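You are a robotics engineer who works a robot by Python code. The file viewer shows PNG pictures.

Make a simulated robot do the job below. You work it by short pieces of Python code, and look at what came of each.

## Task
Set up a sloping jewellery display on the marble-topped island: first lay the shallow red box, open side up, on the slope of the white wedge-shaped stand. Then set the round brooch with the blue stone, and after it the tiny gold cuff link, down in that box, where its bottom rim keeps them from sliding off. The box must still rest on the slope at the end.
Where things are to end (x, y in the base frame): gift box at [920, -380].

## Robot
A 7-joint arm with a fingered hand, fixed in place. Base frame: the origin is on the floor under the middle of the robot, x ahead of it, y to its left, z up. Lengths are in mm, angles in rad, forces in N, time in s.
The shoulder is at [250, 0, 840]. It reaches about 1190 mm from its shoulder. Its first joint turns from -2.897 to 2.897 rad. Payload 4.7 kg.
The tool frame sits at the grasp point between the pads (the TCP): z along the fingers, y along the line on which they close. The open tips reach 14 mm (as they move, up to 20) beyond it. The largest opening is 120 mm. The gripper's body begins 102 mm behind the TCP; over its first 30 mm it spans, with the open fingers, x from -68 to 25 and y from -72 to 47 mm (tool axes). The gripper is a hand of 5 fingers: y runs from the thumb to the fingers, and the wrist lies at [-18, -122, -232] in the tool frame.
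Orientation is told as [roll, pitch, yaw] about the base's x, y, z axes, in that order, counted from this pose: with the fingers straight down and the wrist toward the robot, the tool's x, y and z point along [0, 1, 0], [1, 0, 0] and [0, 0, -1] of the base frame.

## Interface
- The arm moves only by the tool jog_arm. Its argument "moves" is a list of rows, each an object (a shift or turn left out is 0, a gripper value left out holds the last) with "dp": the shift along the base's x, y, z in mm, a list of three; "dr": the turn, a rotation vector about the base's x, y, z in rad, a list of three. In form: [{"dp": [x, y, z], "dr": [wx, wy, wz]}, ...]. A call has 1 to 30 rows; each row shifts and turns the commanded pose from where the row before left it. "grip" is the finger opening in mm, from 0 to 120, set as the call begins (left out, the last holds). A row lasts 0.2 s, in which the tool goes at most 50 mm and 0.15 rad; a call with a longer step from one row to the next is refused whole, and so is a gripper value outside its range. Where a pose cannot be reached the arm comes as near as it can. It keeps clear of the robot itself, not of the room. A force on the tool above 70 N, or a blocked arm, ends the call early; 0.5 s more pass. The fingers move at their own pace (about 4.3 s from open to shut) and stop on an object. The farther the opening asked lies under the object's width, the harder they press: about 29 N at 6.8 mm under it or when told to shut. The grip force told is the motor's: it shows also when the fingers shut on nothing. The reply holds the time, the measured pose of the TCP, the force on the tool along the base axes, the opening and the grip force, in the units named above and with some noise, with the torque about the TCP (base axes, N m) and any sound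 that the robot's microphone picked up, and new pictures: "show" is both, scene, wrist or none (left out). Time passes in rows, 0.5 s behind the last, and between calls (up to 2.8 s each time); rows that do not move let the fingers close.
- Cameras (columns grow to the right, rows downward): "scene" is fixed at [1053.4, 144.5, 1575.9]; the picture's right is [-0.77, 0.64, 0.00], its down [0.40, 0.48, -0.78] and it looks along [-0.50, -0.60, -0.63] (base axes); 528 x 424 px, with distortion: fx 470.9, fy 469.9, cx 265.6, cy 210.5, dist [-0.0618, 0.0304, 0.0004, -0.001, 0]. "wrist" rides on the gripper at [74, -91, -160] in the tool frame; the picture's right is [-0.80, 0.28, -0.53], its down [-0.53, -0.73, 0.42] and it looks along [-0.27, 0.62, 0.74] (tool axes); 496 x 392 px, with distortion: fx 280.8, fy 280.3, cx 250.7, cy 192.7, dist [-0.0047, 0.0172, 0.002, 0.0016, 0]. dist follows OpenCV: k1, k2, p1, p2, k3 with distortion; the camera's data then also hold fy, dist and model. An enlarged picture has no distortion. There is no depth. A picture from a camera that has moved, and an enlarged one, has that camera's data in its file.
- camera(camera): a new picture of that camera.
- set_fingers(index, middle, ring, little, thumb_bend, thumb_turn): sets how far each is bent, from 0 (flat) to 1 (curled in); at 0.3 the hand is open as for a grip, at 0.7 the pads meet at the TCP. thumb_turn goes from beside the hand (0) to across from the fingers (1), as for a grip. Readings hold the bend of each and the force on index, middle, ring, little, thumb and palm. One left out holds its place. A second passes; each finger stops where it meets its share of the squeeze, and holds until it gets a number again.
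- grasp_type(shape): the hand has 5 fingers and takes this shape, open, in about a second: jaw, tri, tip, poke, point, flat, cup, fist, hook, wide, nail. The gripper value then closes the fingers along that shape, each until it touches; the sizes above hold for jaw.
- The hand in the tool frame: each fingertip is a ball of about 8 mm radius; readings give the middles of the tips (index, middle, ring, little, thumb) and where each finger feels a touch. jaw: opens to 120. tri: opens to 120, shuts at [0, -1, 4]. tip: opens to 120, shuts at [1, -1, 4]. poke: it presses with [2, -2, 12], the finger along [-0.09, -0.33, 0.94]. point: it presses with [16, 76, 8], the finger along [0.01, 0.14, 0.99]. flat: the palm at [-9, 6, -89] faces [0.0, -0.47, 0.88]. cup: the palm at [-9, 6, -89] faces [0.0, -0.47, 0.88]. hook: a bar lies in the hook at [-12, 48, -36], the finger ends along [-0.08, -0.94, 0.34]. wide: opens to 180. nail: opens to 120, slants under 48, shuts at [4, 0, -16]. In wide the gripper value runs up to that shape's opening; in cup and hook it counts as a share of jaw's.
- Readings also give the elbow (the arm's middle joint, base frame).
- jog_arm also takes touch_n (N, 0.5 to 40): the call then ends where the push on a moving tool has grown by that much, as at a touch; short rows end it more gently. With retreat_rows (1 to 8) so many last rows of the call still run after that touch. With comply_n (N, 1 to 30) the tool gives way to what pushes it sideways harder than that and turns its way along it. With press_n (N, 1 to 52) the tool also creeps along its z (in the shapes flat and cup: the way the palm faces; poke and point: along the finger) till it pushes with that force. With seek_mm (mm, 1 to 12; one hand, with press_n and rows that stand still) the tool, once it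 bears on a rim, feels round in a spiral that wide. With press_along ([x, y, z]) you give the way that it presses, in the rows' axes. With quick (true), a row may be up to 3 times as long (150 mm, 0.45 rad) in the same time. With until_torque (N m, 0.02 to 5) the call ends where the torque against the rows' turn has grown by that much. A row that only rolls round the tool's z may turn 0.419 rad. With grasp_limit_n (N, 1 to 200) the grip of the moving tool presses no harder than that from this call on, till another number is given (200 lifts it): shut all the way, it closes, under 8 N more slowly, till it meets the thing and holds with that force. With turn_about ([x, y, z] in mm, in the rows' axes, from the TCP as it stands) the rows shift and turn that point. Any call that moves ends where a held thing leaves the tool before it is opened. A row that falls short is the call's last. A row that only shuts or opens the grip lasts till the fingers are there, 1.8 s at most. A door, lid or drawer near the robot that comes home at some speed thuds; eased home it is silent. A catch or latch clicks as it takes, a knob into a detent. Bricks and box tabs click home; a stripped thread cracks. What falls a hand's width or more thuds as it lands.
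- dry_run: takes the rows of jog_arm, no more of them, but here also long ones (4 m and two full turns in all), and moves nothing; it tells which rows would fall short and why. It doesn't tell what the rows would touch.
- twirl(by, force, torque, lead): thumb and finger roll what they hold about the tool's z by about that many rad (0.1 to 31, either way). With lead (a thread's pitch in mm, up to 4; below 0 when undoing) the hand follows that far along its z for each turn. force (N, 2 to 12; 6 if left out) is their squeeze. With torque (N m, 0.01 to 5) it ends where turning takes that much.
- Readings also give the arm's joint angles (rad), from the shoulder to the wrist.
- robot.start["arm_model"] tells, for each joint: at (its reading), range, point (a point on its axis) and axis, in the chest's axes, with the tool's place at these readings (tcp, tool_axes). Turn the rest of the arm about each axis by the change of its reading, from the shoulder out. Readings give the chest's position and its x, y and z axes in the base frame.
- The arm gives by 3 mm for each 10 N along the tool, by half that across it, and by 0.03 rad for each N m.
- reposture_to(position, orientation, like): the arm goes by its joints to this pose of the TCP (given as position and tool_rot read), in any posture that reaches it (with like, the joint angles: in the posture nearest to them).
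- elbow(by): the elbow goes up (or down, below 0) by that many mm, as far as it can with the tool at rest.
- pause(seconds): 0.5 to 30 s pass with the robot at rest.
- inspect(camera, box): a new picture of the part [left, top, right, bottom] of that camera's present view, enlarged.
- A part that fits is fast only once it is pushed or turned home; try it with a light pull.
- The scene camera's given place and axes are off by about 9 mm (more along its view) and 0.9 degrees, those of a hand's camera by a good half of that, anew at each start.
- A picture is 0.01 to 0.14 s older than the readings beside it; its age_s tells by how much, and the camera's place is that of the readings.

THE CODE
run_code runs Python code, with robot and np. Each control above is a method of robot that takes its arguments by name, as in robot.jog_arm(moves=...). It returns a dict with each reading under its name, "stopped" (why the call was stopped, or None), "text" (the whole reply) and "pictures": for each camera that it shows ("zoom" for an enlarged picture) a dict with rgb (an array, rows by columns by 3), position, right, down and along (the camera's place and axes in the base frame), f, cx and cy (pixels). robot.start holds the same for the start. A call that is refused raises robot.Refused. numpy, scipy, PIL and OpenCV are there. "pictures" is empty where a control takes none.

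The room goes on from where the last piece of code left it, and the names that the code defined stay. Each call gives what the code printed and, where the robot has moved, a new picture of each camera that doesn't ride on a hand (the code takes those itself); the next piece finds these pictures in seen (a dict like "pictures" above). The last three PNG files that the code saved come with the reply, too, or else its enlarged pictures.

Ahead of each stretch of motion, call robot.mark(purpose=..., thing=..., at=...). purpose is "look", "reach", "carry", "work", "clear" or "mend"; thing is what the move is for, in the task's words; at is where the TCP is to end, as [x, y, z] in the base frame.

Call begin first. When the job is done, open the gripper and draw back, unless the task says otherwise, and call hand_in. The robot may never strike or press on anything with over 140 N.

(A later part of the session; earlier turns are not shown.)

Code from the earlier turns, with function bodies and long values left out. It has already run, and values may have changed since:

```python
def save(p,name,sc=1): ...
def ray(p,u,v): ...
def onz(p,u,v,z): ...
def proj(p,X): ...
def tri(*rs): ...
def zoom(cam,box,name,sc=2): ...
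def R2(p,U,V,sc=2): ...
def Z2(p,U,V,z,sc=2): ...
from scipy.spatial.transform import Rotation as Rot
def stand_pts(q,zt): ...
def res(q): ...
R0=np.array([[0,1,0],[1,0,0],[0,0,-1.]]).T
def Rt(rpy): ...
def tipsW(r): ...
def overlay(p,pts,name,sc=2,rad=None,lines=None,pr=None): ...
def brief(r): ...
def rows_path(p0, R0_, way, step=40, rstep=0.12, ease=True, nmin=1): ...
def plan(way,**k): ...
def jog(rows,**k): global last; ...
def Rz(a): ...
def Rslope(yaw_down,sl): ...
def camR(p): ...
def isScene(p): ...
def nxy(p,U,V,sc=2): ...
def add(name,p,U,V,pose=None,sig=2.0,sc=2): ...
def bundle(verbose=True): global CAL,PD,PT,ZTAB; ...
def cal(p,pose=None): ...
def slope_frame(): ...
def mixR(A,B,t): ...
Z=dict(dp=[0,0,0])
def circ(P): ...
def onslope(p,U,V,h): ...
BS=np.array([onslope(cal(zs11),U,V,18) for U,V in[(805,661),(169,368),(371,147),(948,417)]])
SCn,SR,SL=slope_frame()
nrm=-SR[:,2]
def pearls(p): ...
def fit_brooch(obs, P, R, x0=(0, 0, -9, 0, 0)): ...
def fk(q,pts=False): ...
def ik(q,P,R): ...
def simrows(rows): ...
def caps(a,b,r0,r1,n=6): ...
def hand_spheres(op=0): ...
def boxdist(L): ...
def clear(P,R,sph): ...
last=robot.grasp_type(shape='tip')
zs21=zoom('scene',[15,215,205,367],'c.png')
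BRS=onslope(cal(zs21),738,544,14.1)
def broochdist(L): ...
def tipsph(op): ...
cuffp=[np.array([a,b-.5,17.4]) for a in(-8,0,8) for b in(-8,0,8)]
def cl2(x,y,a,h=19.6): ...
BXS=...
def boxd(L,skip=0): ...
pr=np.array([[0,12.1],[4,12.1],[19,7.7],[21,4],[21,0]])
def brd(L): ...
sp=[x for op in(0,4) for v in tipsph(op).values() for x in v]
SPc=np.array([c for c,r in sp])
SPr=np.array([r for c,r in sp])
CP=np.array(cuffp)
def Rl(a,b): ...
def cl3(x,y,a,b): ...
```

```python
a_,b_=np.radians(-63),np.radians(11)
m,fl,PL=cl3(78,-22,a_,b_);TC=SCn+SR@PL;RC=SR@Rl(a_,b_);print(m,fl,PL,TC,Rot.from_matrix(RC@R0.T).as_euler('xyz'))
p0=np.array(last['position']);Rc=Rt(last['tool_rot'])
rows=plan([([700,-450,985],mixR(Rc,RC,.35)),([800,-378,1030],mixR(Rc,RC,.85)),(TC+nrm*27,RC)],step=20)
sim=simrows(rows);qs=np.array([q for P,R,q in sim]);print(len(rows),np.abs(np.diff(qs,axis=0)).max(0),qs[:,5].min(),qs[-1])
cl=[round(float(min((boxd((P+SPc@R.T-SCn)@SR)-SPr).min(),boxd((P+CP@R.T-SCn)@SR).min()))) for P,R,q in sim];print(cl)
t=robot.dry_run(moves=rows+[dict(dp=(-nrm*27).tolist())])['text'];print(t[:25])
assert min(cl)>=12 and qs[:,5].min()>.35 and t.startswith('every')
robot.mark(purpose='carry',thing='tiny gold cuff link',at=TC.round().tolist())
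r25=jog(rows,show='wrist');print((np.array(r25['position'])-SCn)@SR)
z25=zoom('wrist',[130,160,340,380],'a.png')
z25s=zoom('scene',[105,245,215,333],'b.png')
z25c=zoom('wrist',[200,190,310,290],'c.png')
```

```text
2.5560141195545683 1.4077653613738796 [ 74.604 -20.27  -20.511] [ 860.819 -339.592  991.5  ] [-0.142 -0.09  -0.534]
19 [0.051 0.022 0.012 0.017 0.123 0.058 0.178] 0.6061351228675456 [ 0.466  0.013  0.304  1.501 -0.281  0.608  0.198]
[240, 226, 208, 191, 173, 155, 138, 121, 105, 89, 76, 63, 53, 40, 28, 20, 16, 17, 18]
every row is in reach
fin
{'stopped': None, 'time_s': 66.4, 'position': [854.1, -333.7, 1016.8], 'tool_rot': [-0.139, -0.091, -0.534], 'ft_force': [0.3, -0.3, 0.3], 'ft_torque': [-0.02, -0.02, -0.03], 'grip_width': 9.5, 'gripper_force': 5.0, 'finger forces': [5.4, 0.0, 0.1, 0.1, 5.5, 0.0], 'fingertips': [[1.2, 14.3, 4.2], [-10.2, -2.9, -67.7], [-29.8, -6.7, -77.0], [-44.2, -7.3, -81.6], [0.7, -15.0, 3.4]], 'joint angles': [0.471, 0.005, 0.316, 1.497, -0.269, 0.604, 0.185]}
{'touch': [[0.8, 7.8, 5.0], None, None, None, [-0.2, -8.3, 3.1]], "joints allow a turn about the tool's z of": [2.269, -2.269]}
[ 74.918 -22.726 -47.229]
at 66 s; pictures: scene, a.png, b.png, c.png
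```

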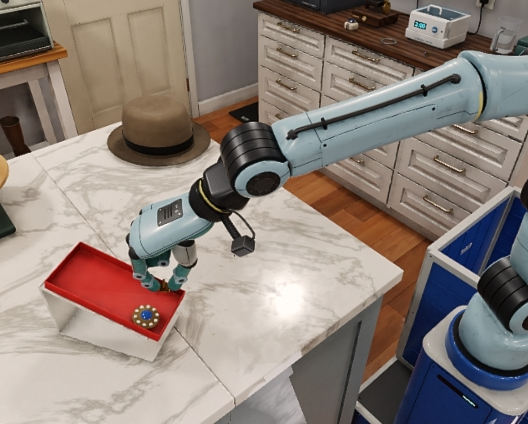

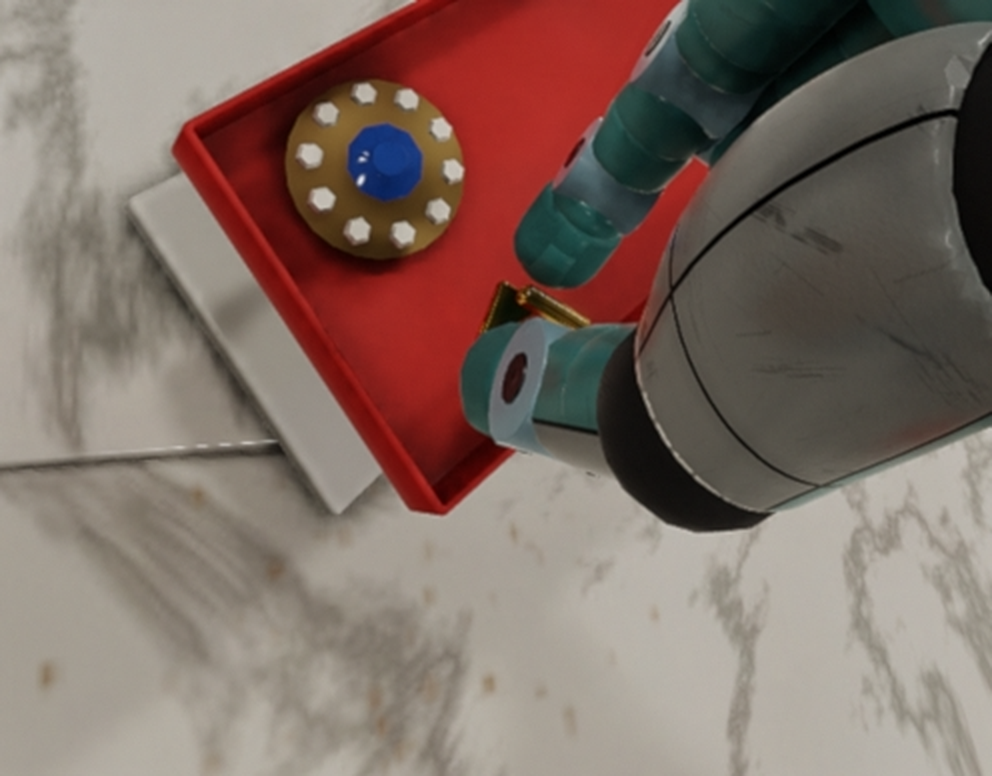

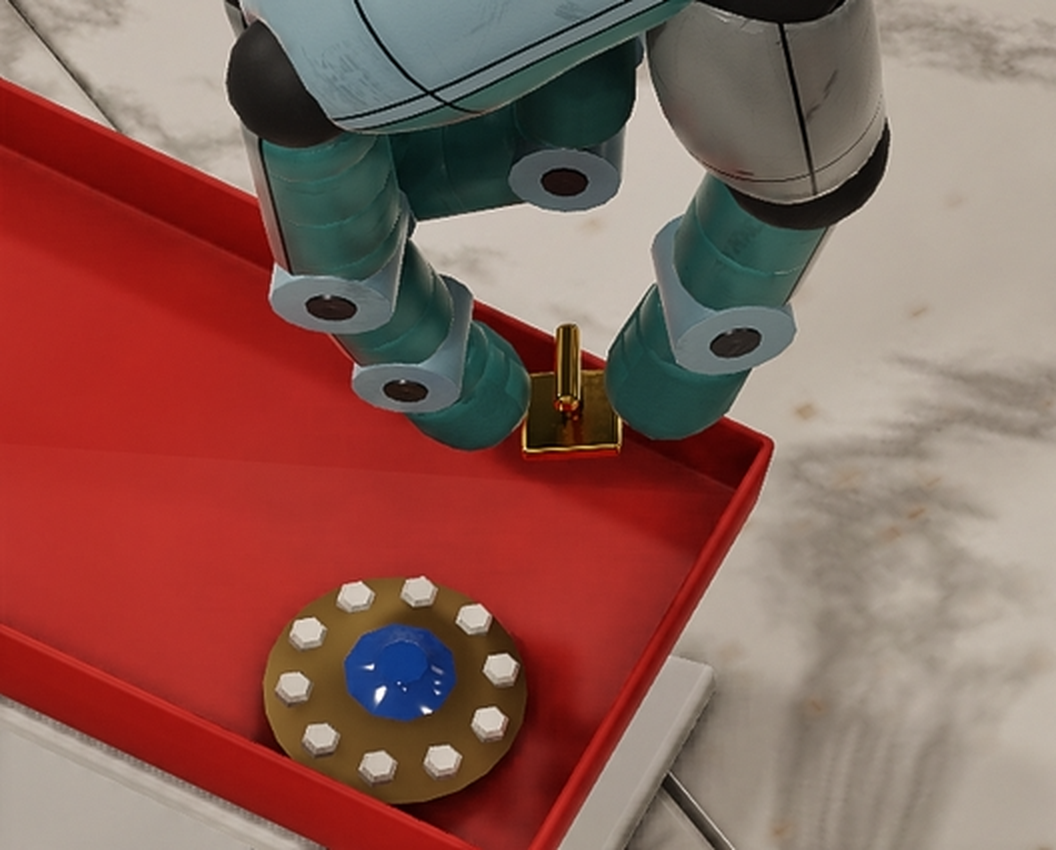

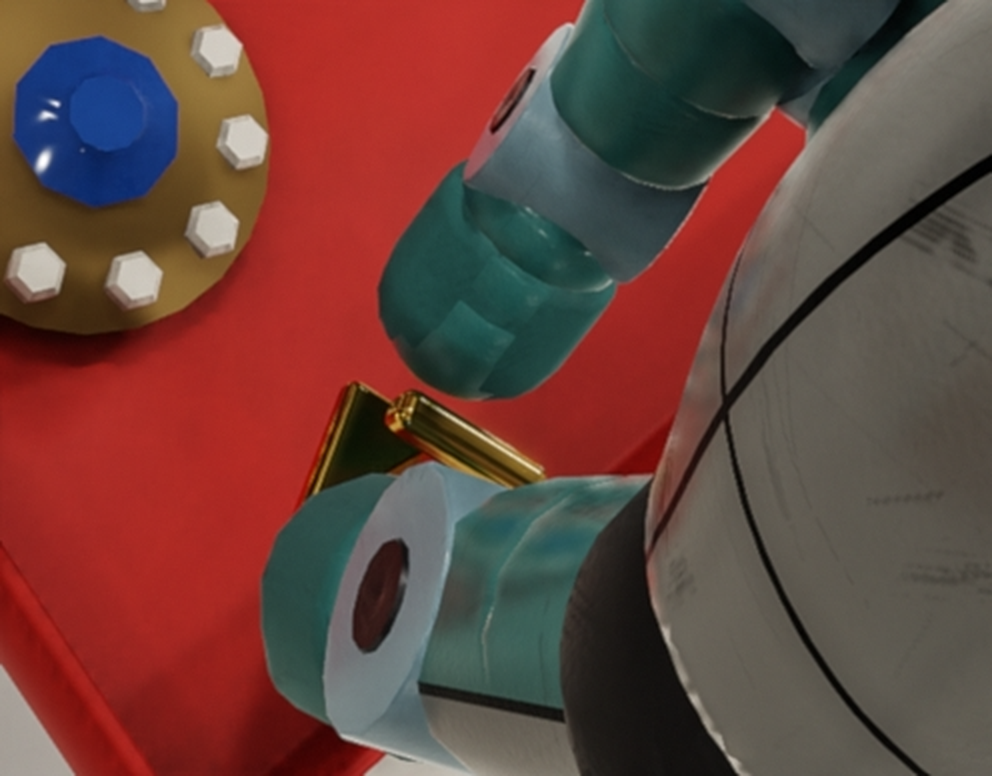

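```python
c1=onslope(cal(z25),442,503,18.2);c2=onslope(cal(z25),194,129,18.2);c3=onslope(cal(z25),390,157,14.1);print(c1,c2,c3)
off=np.mean([c1-[104.3,-44.7,-18.2],c2-[104.3,43.5,-18.2],c3-BRS],0);print(off)
assert np.linalg.norm(off)<4
Tg=SCn+SR@(PL+off)
rows=plan([(Tg+nrm*17,RC),(Tg+nrm*3,RC)],step=5,ease=False)+[dict(dp=(-nrm*1.0).tolist())]*4
r26=jog(rows,touch_n=1.2,show='wrist');P26=np.array(r26['position']);R26=Rt(r26['tool_rot']);print((P26-SCn)@SR,PL)
z26=zoom('wrist',[150,140,340,330],'a.png')
z26s=zoom('scene',[105,255,215,343],'b.png')
```

```text
[104.816 -44.31  -18.2  ] [104.883  45.396 -18.2  ] [ 71.301  20.236 -14.1  ]
[-0.004  1.159 -0.   ]
{'stopped': "stopped in row 9: the force on the tool changed by as much as was asked; the commanded pose now lies on the row's line, as far along as the tool got", 'time_s': 69.0, 'position': [862.3, -339.0, 991.8], 'tool_rot': [-0.146, -0.091, -0.531], 'ft_force': [0.5, 0.3, 0.5], 'ft_torque': [-0.03, 0.0, -0.03], 'grip_width': 9.5, 'gripper_force': 4.9, 'finger forces': [5.5, 0.0, 0.0, 0.0, 5.9, 0.0], 'fingertips': [[1.2, 14.3, 4.2], [-10.2, -2.9, -67.7], [-29.8, -6.7, -77.0], [-44.2, -7.3, -81.6], [0.7, -15.0, 3.4]], 'joint angles': [0.469, 0.023, 0.34, 1.503, -0.3, 0.562, 0.215]}
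{'touch': [[0.9, 8.5, 5.2], None, None, None, [0.3, -8.0, 3.8]], "joints allow a turn about the tool's z of": [2.269, -2.443], 'stopped in row 9': "the force on the tool changed by as much as was asked; the commanded pose now lies on the row's line, as far along as the tool got"}
[ 74.221 -18.704 -20.702] [ 74.604 -20.27  -20.511]
at 69 s; pictures: scene, a.png, b.png
```

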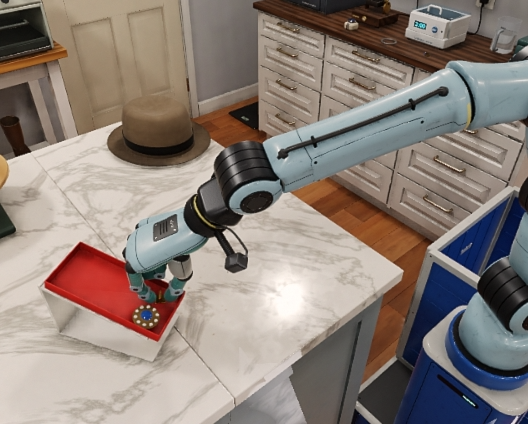

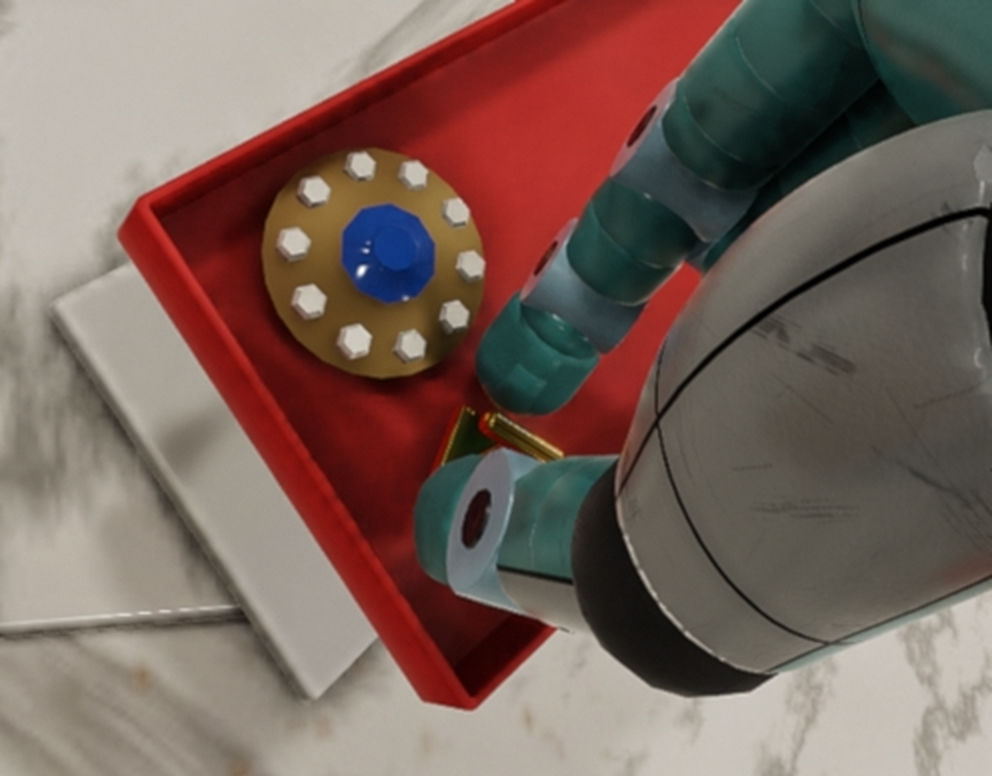

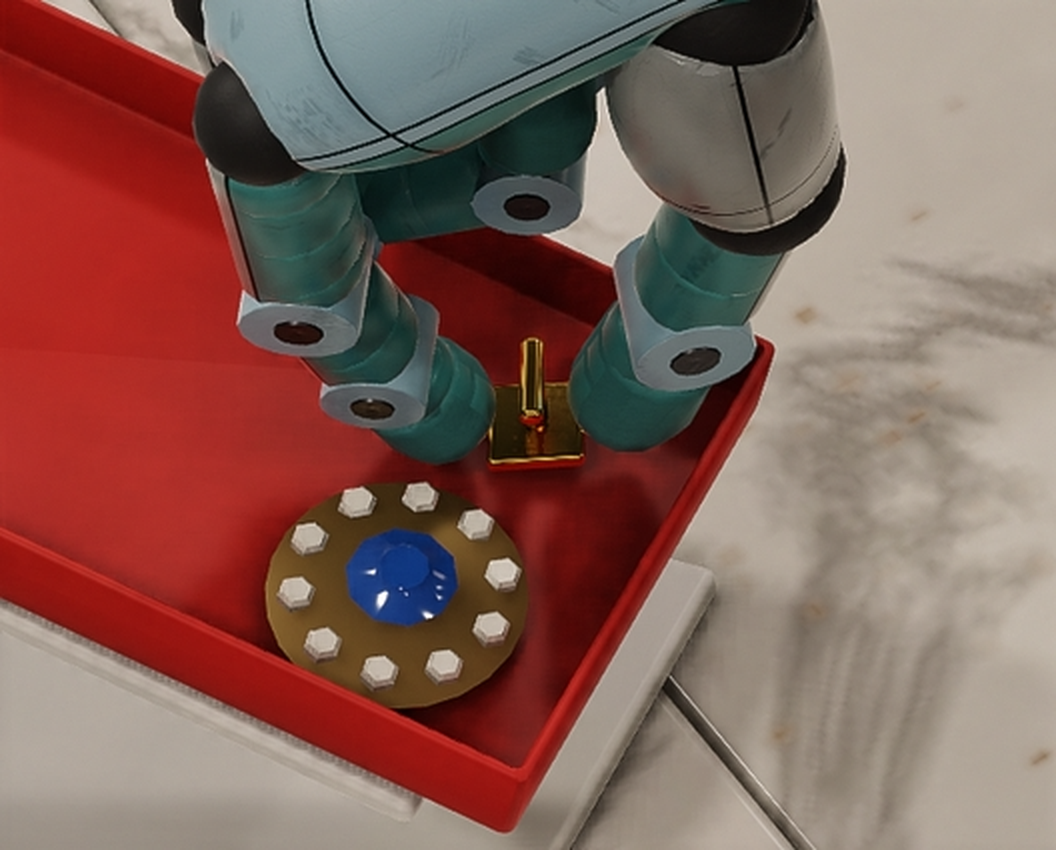

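```python
robot.mark(purpose='clear',thing='tiny gold cuff link',at=[740,-300,1130])
r27=jog([Z]*2,grip=20,show='wrist')
z27=zoom('wrist',[150,140,340,330],'a.png')
z27s=zoom('scene',[105,255,215,343],'b.png')
```

```text
{'stopped': None, 'time_s': 70.5, 'position': [862.3, -339.1, 991.5], 'tool_rot': [-0.146, -0.091, -0.531], 'ft_force': [0.2, -0.6, -0.4], 'ft_torque': [0.01, -0.06, -0.01], 'grip_width': 18.0, 'gripper_force': 0.1, 'finger forces': [0.2, 0.0, 0.1, 0.1, 0.1, 0.1], 'fingertips': [[0.1, 19.7, 5.3], [-9.2, -3.6, -62.0], [-28.7, -8.2, -69.6], [-43.8, -9.4, -78.4], [0.0, -20.0, 3.6]], 'joint angles': [0.469, 0.023, 0.34, 1.503, -0.3, 0.56, 0.215]}
{'mean force': [-0.04, 0.17, 0.2], "joints allow a turn about the tool's z of": [2.269, -2.443]}
at 71 s; pictures: scene, a.png, b.png
```

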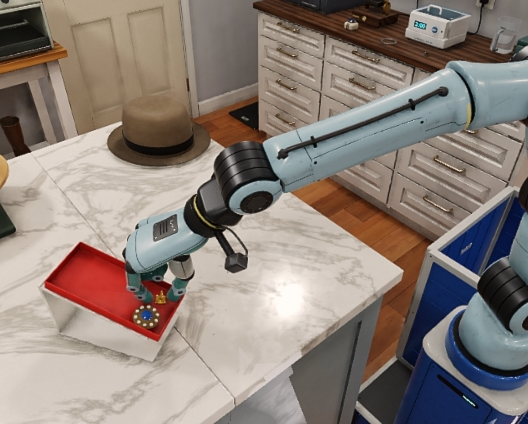

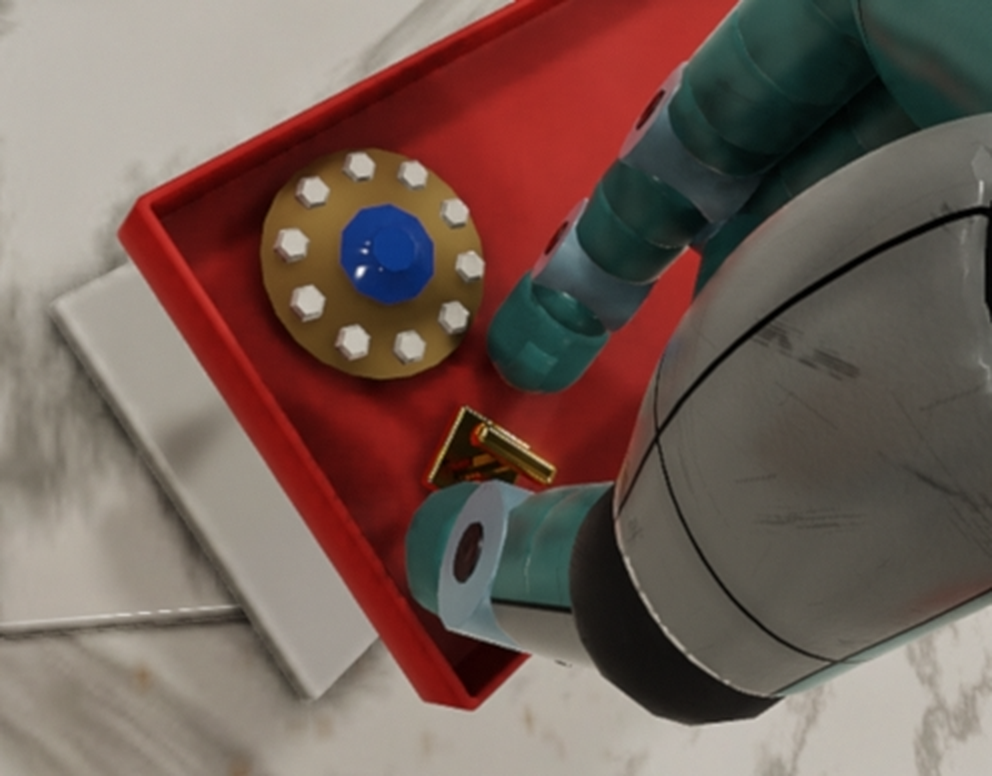

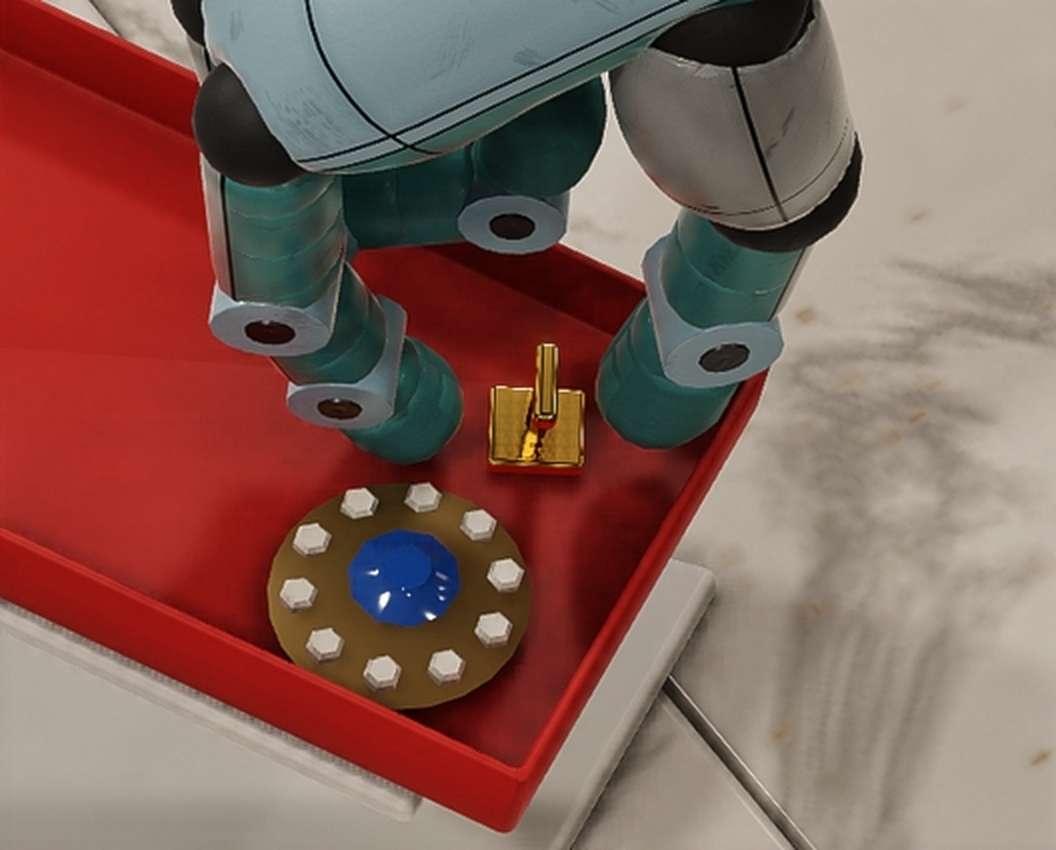

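```python
robot.mark(purpose='clear',thing='tiny gold cuff link',at=[700,-300,1130])
r=jog([dict(dp=(nrm*d).tolist()) for d in(4,8,12,14)])
Rc=Rt(last['tool_rot']);p0=np.array(last['position']);Re=Rz(-.2)@R0
r28=jog(plan([(p0+[-25,12,45],mixR(Rc,Re,.2)),([700,-300,1130],Re)],step=24),grip=100,show='wrist')
zf=zoom('scene',[15,215,205,367],'a.png')
save(r28['pictures']['wrist'],'b.png',2)
```

```text
{'stopped': None, 'time_s': 71.8, 'position': [856.6, -328.7, 1027.2], 'tool_rot': [-0.146, -0.091, -0.531], 'ft_force': [0.2, 0.1, 0.4], 'ft_torque': [-0.01, -0.01, -0.03], 'grip_width': 17.7, 'gripper_force': 0.1, 'finger forces': [0.1, 0.1, 0.0, 0.0, 0.1, 0.0], 'fingertips': [[0.1, 19.7, 5.3], [-9.7, -4.8, -55.3], [-28.8, -8.3, -65.9], [-42.9, -9.0, -73.6], [0.0, -20.0, 3.6]], 'joint angles': [0.457, 0.005, 0.309, 1.484, -0.284, 0.63, 0.197]}
{"joints allow a turn about the tool's z of": [2.269, -2.269]}
{'stopped': None, 'time_s': 74.6, 'position': [699.3, -299.1, 1130.5], 'tool_rot': [0.0, -0.001, -0.205], 'ft_force': [0.4, 0.0, -0.2], 'ft_torque': [-0.03, 0.02, 0.01], 'grip_width': 102.6, 'gripper_force': 0.0, 'finger forces': [0.0, 0.0, 0.1, 0.0, 0.0, 0.0], 'fingertips': [[0.4, 57.8, 5.1], [-9.7, -4.8, -55.3], [-28.8, -8.3, -65.9], [-44.1, -10.0, -73.1], [-0.5, -60.1, 4.0]], 'joint angles': [0.731, -0.187, 0.216, 1.548, 0.365, 1.016, -0.634]}
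{"joints allow a turn about the tool's z of": [2.443, -1.571]}
at 75 s; pictures: scene, a.png, b.png
```

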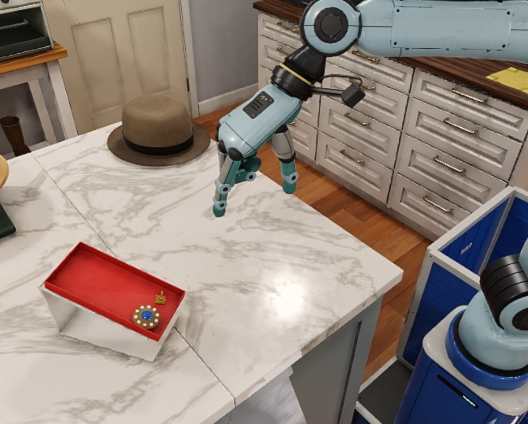

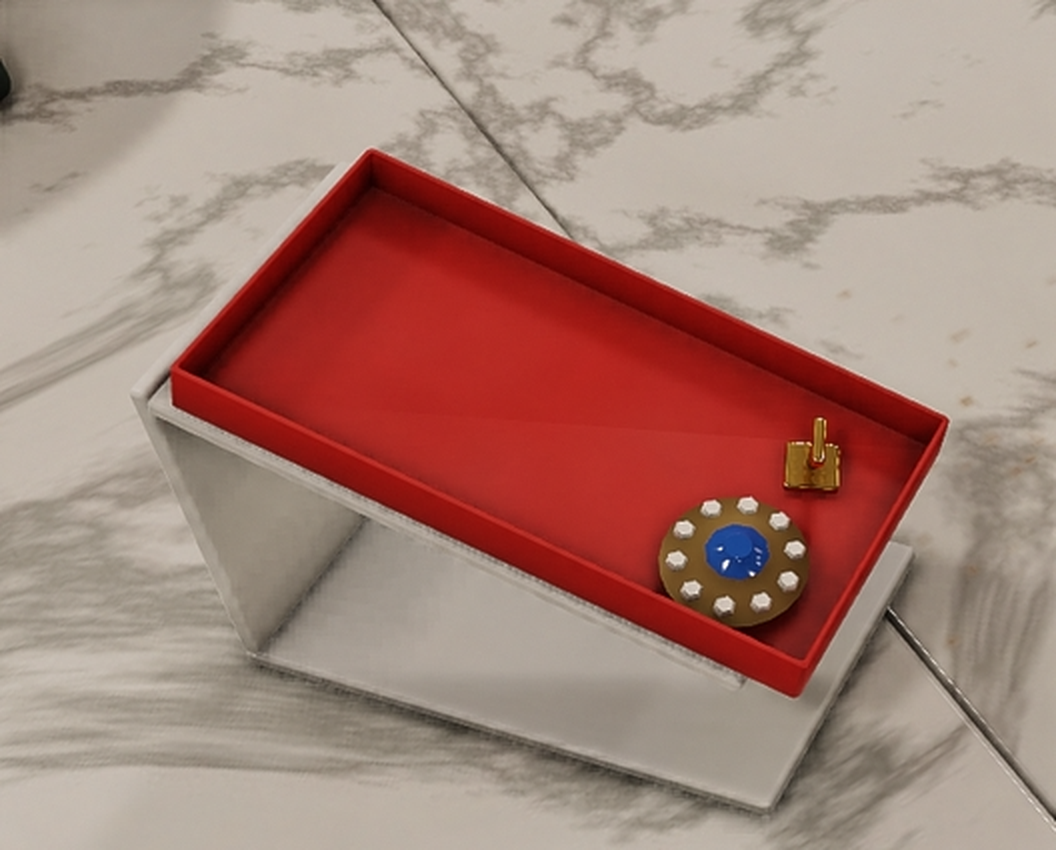

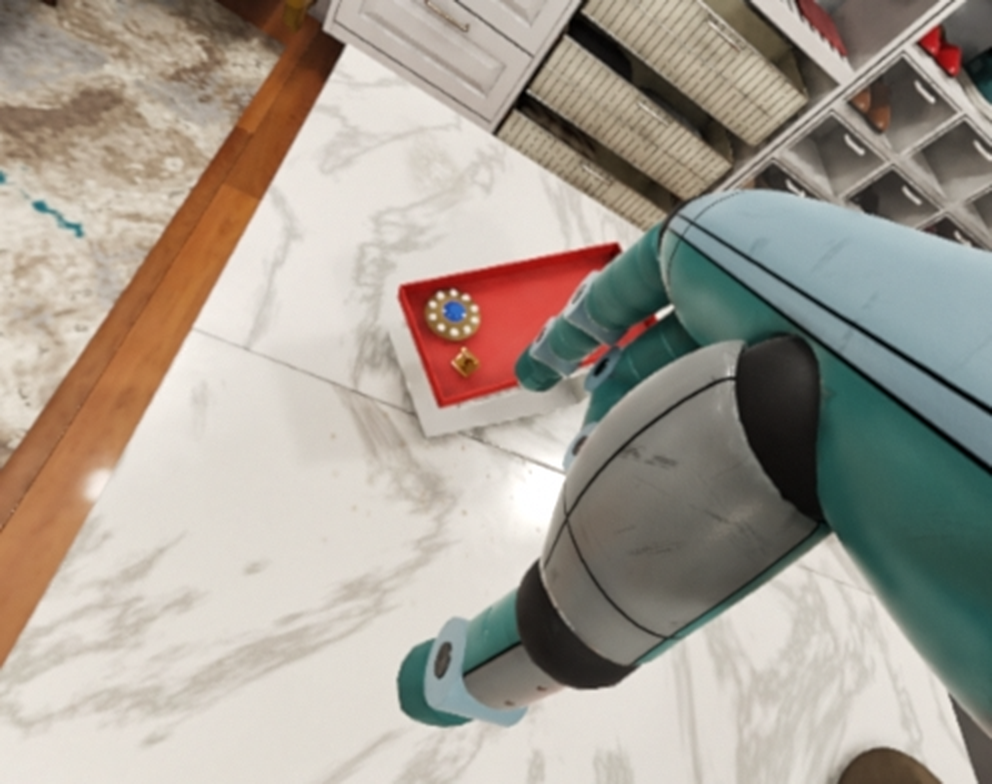

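```python
BF=np.array([onslope(cal(zf),U,V,18) for U,V in[(806,661),(170,369),(372,148),(949,418)]]);print(SCn+SR@(BF.mean(0)*[1,1,.5]),BF.mean(0)-BS.mean(0))
print('brooch',onslope(cal(zf),741,546,14.1),'cuff',onslope(cal(zf),813,465,5))
```

```text
[ 912.682 -383.177 1000.528] [0.417 0.107 0.   ]
brooch [ 73.442  19.209 -14.1  ] cuff [ 77.125 -20.57   -5.   ]
at 75 s; pictures: none, as the robot has not moved
```

Request:
hand_in()

```text
Handed in.
```

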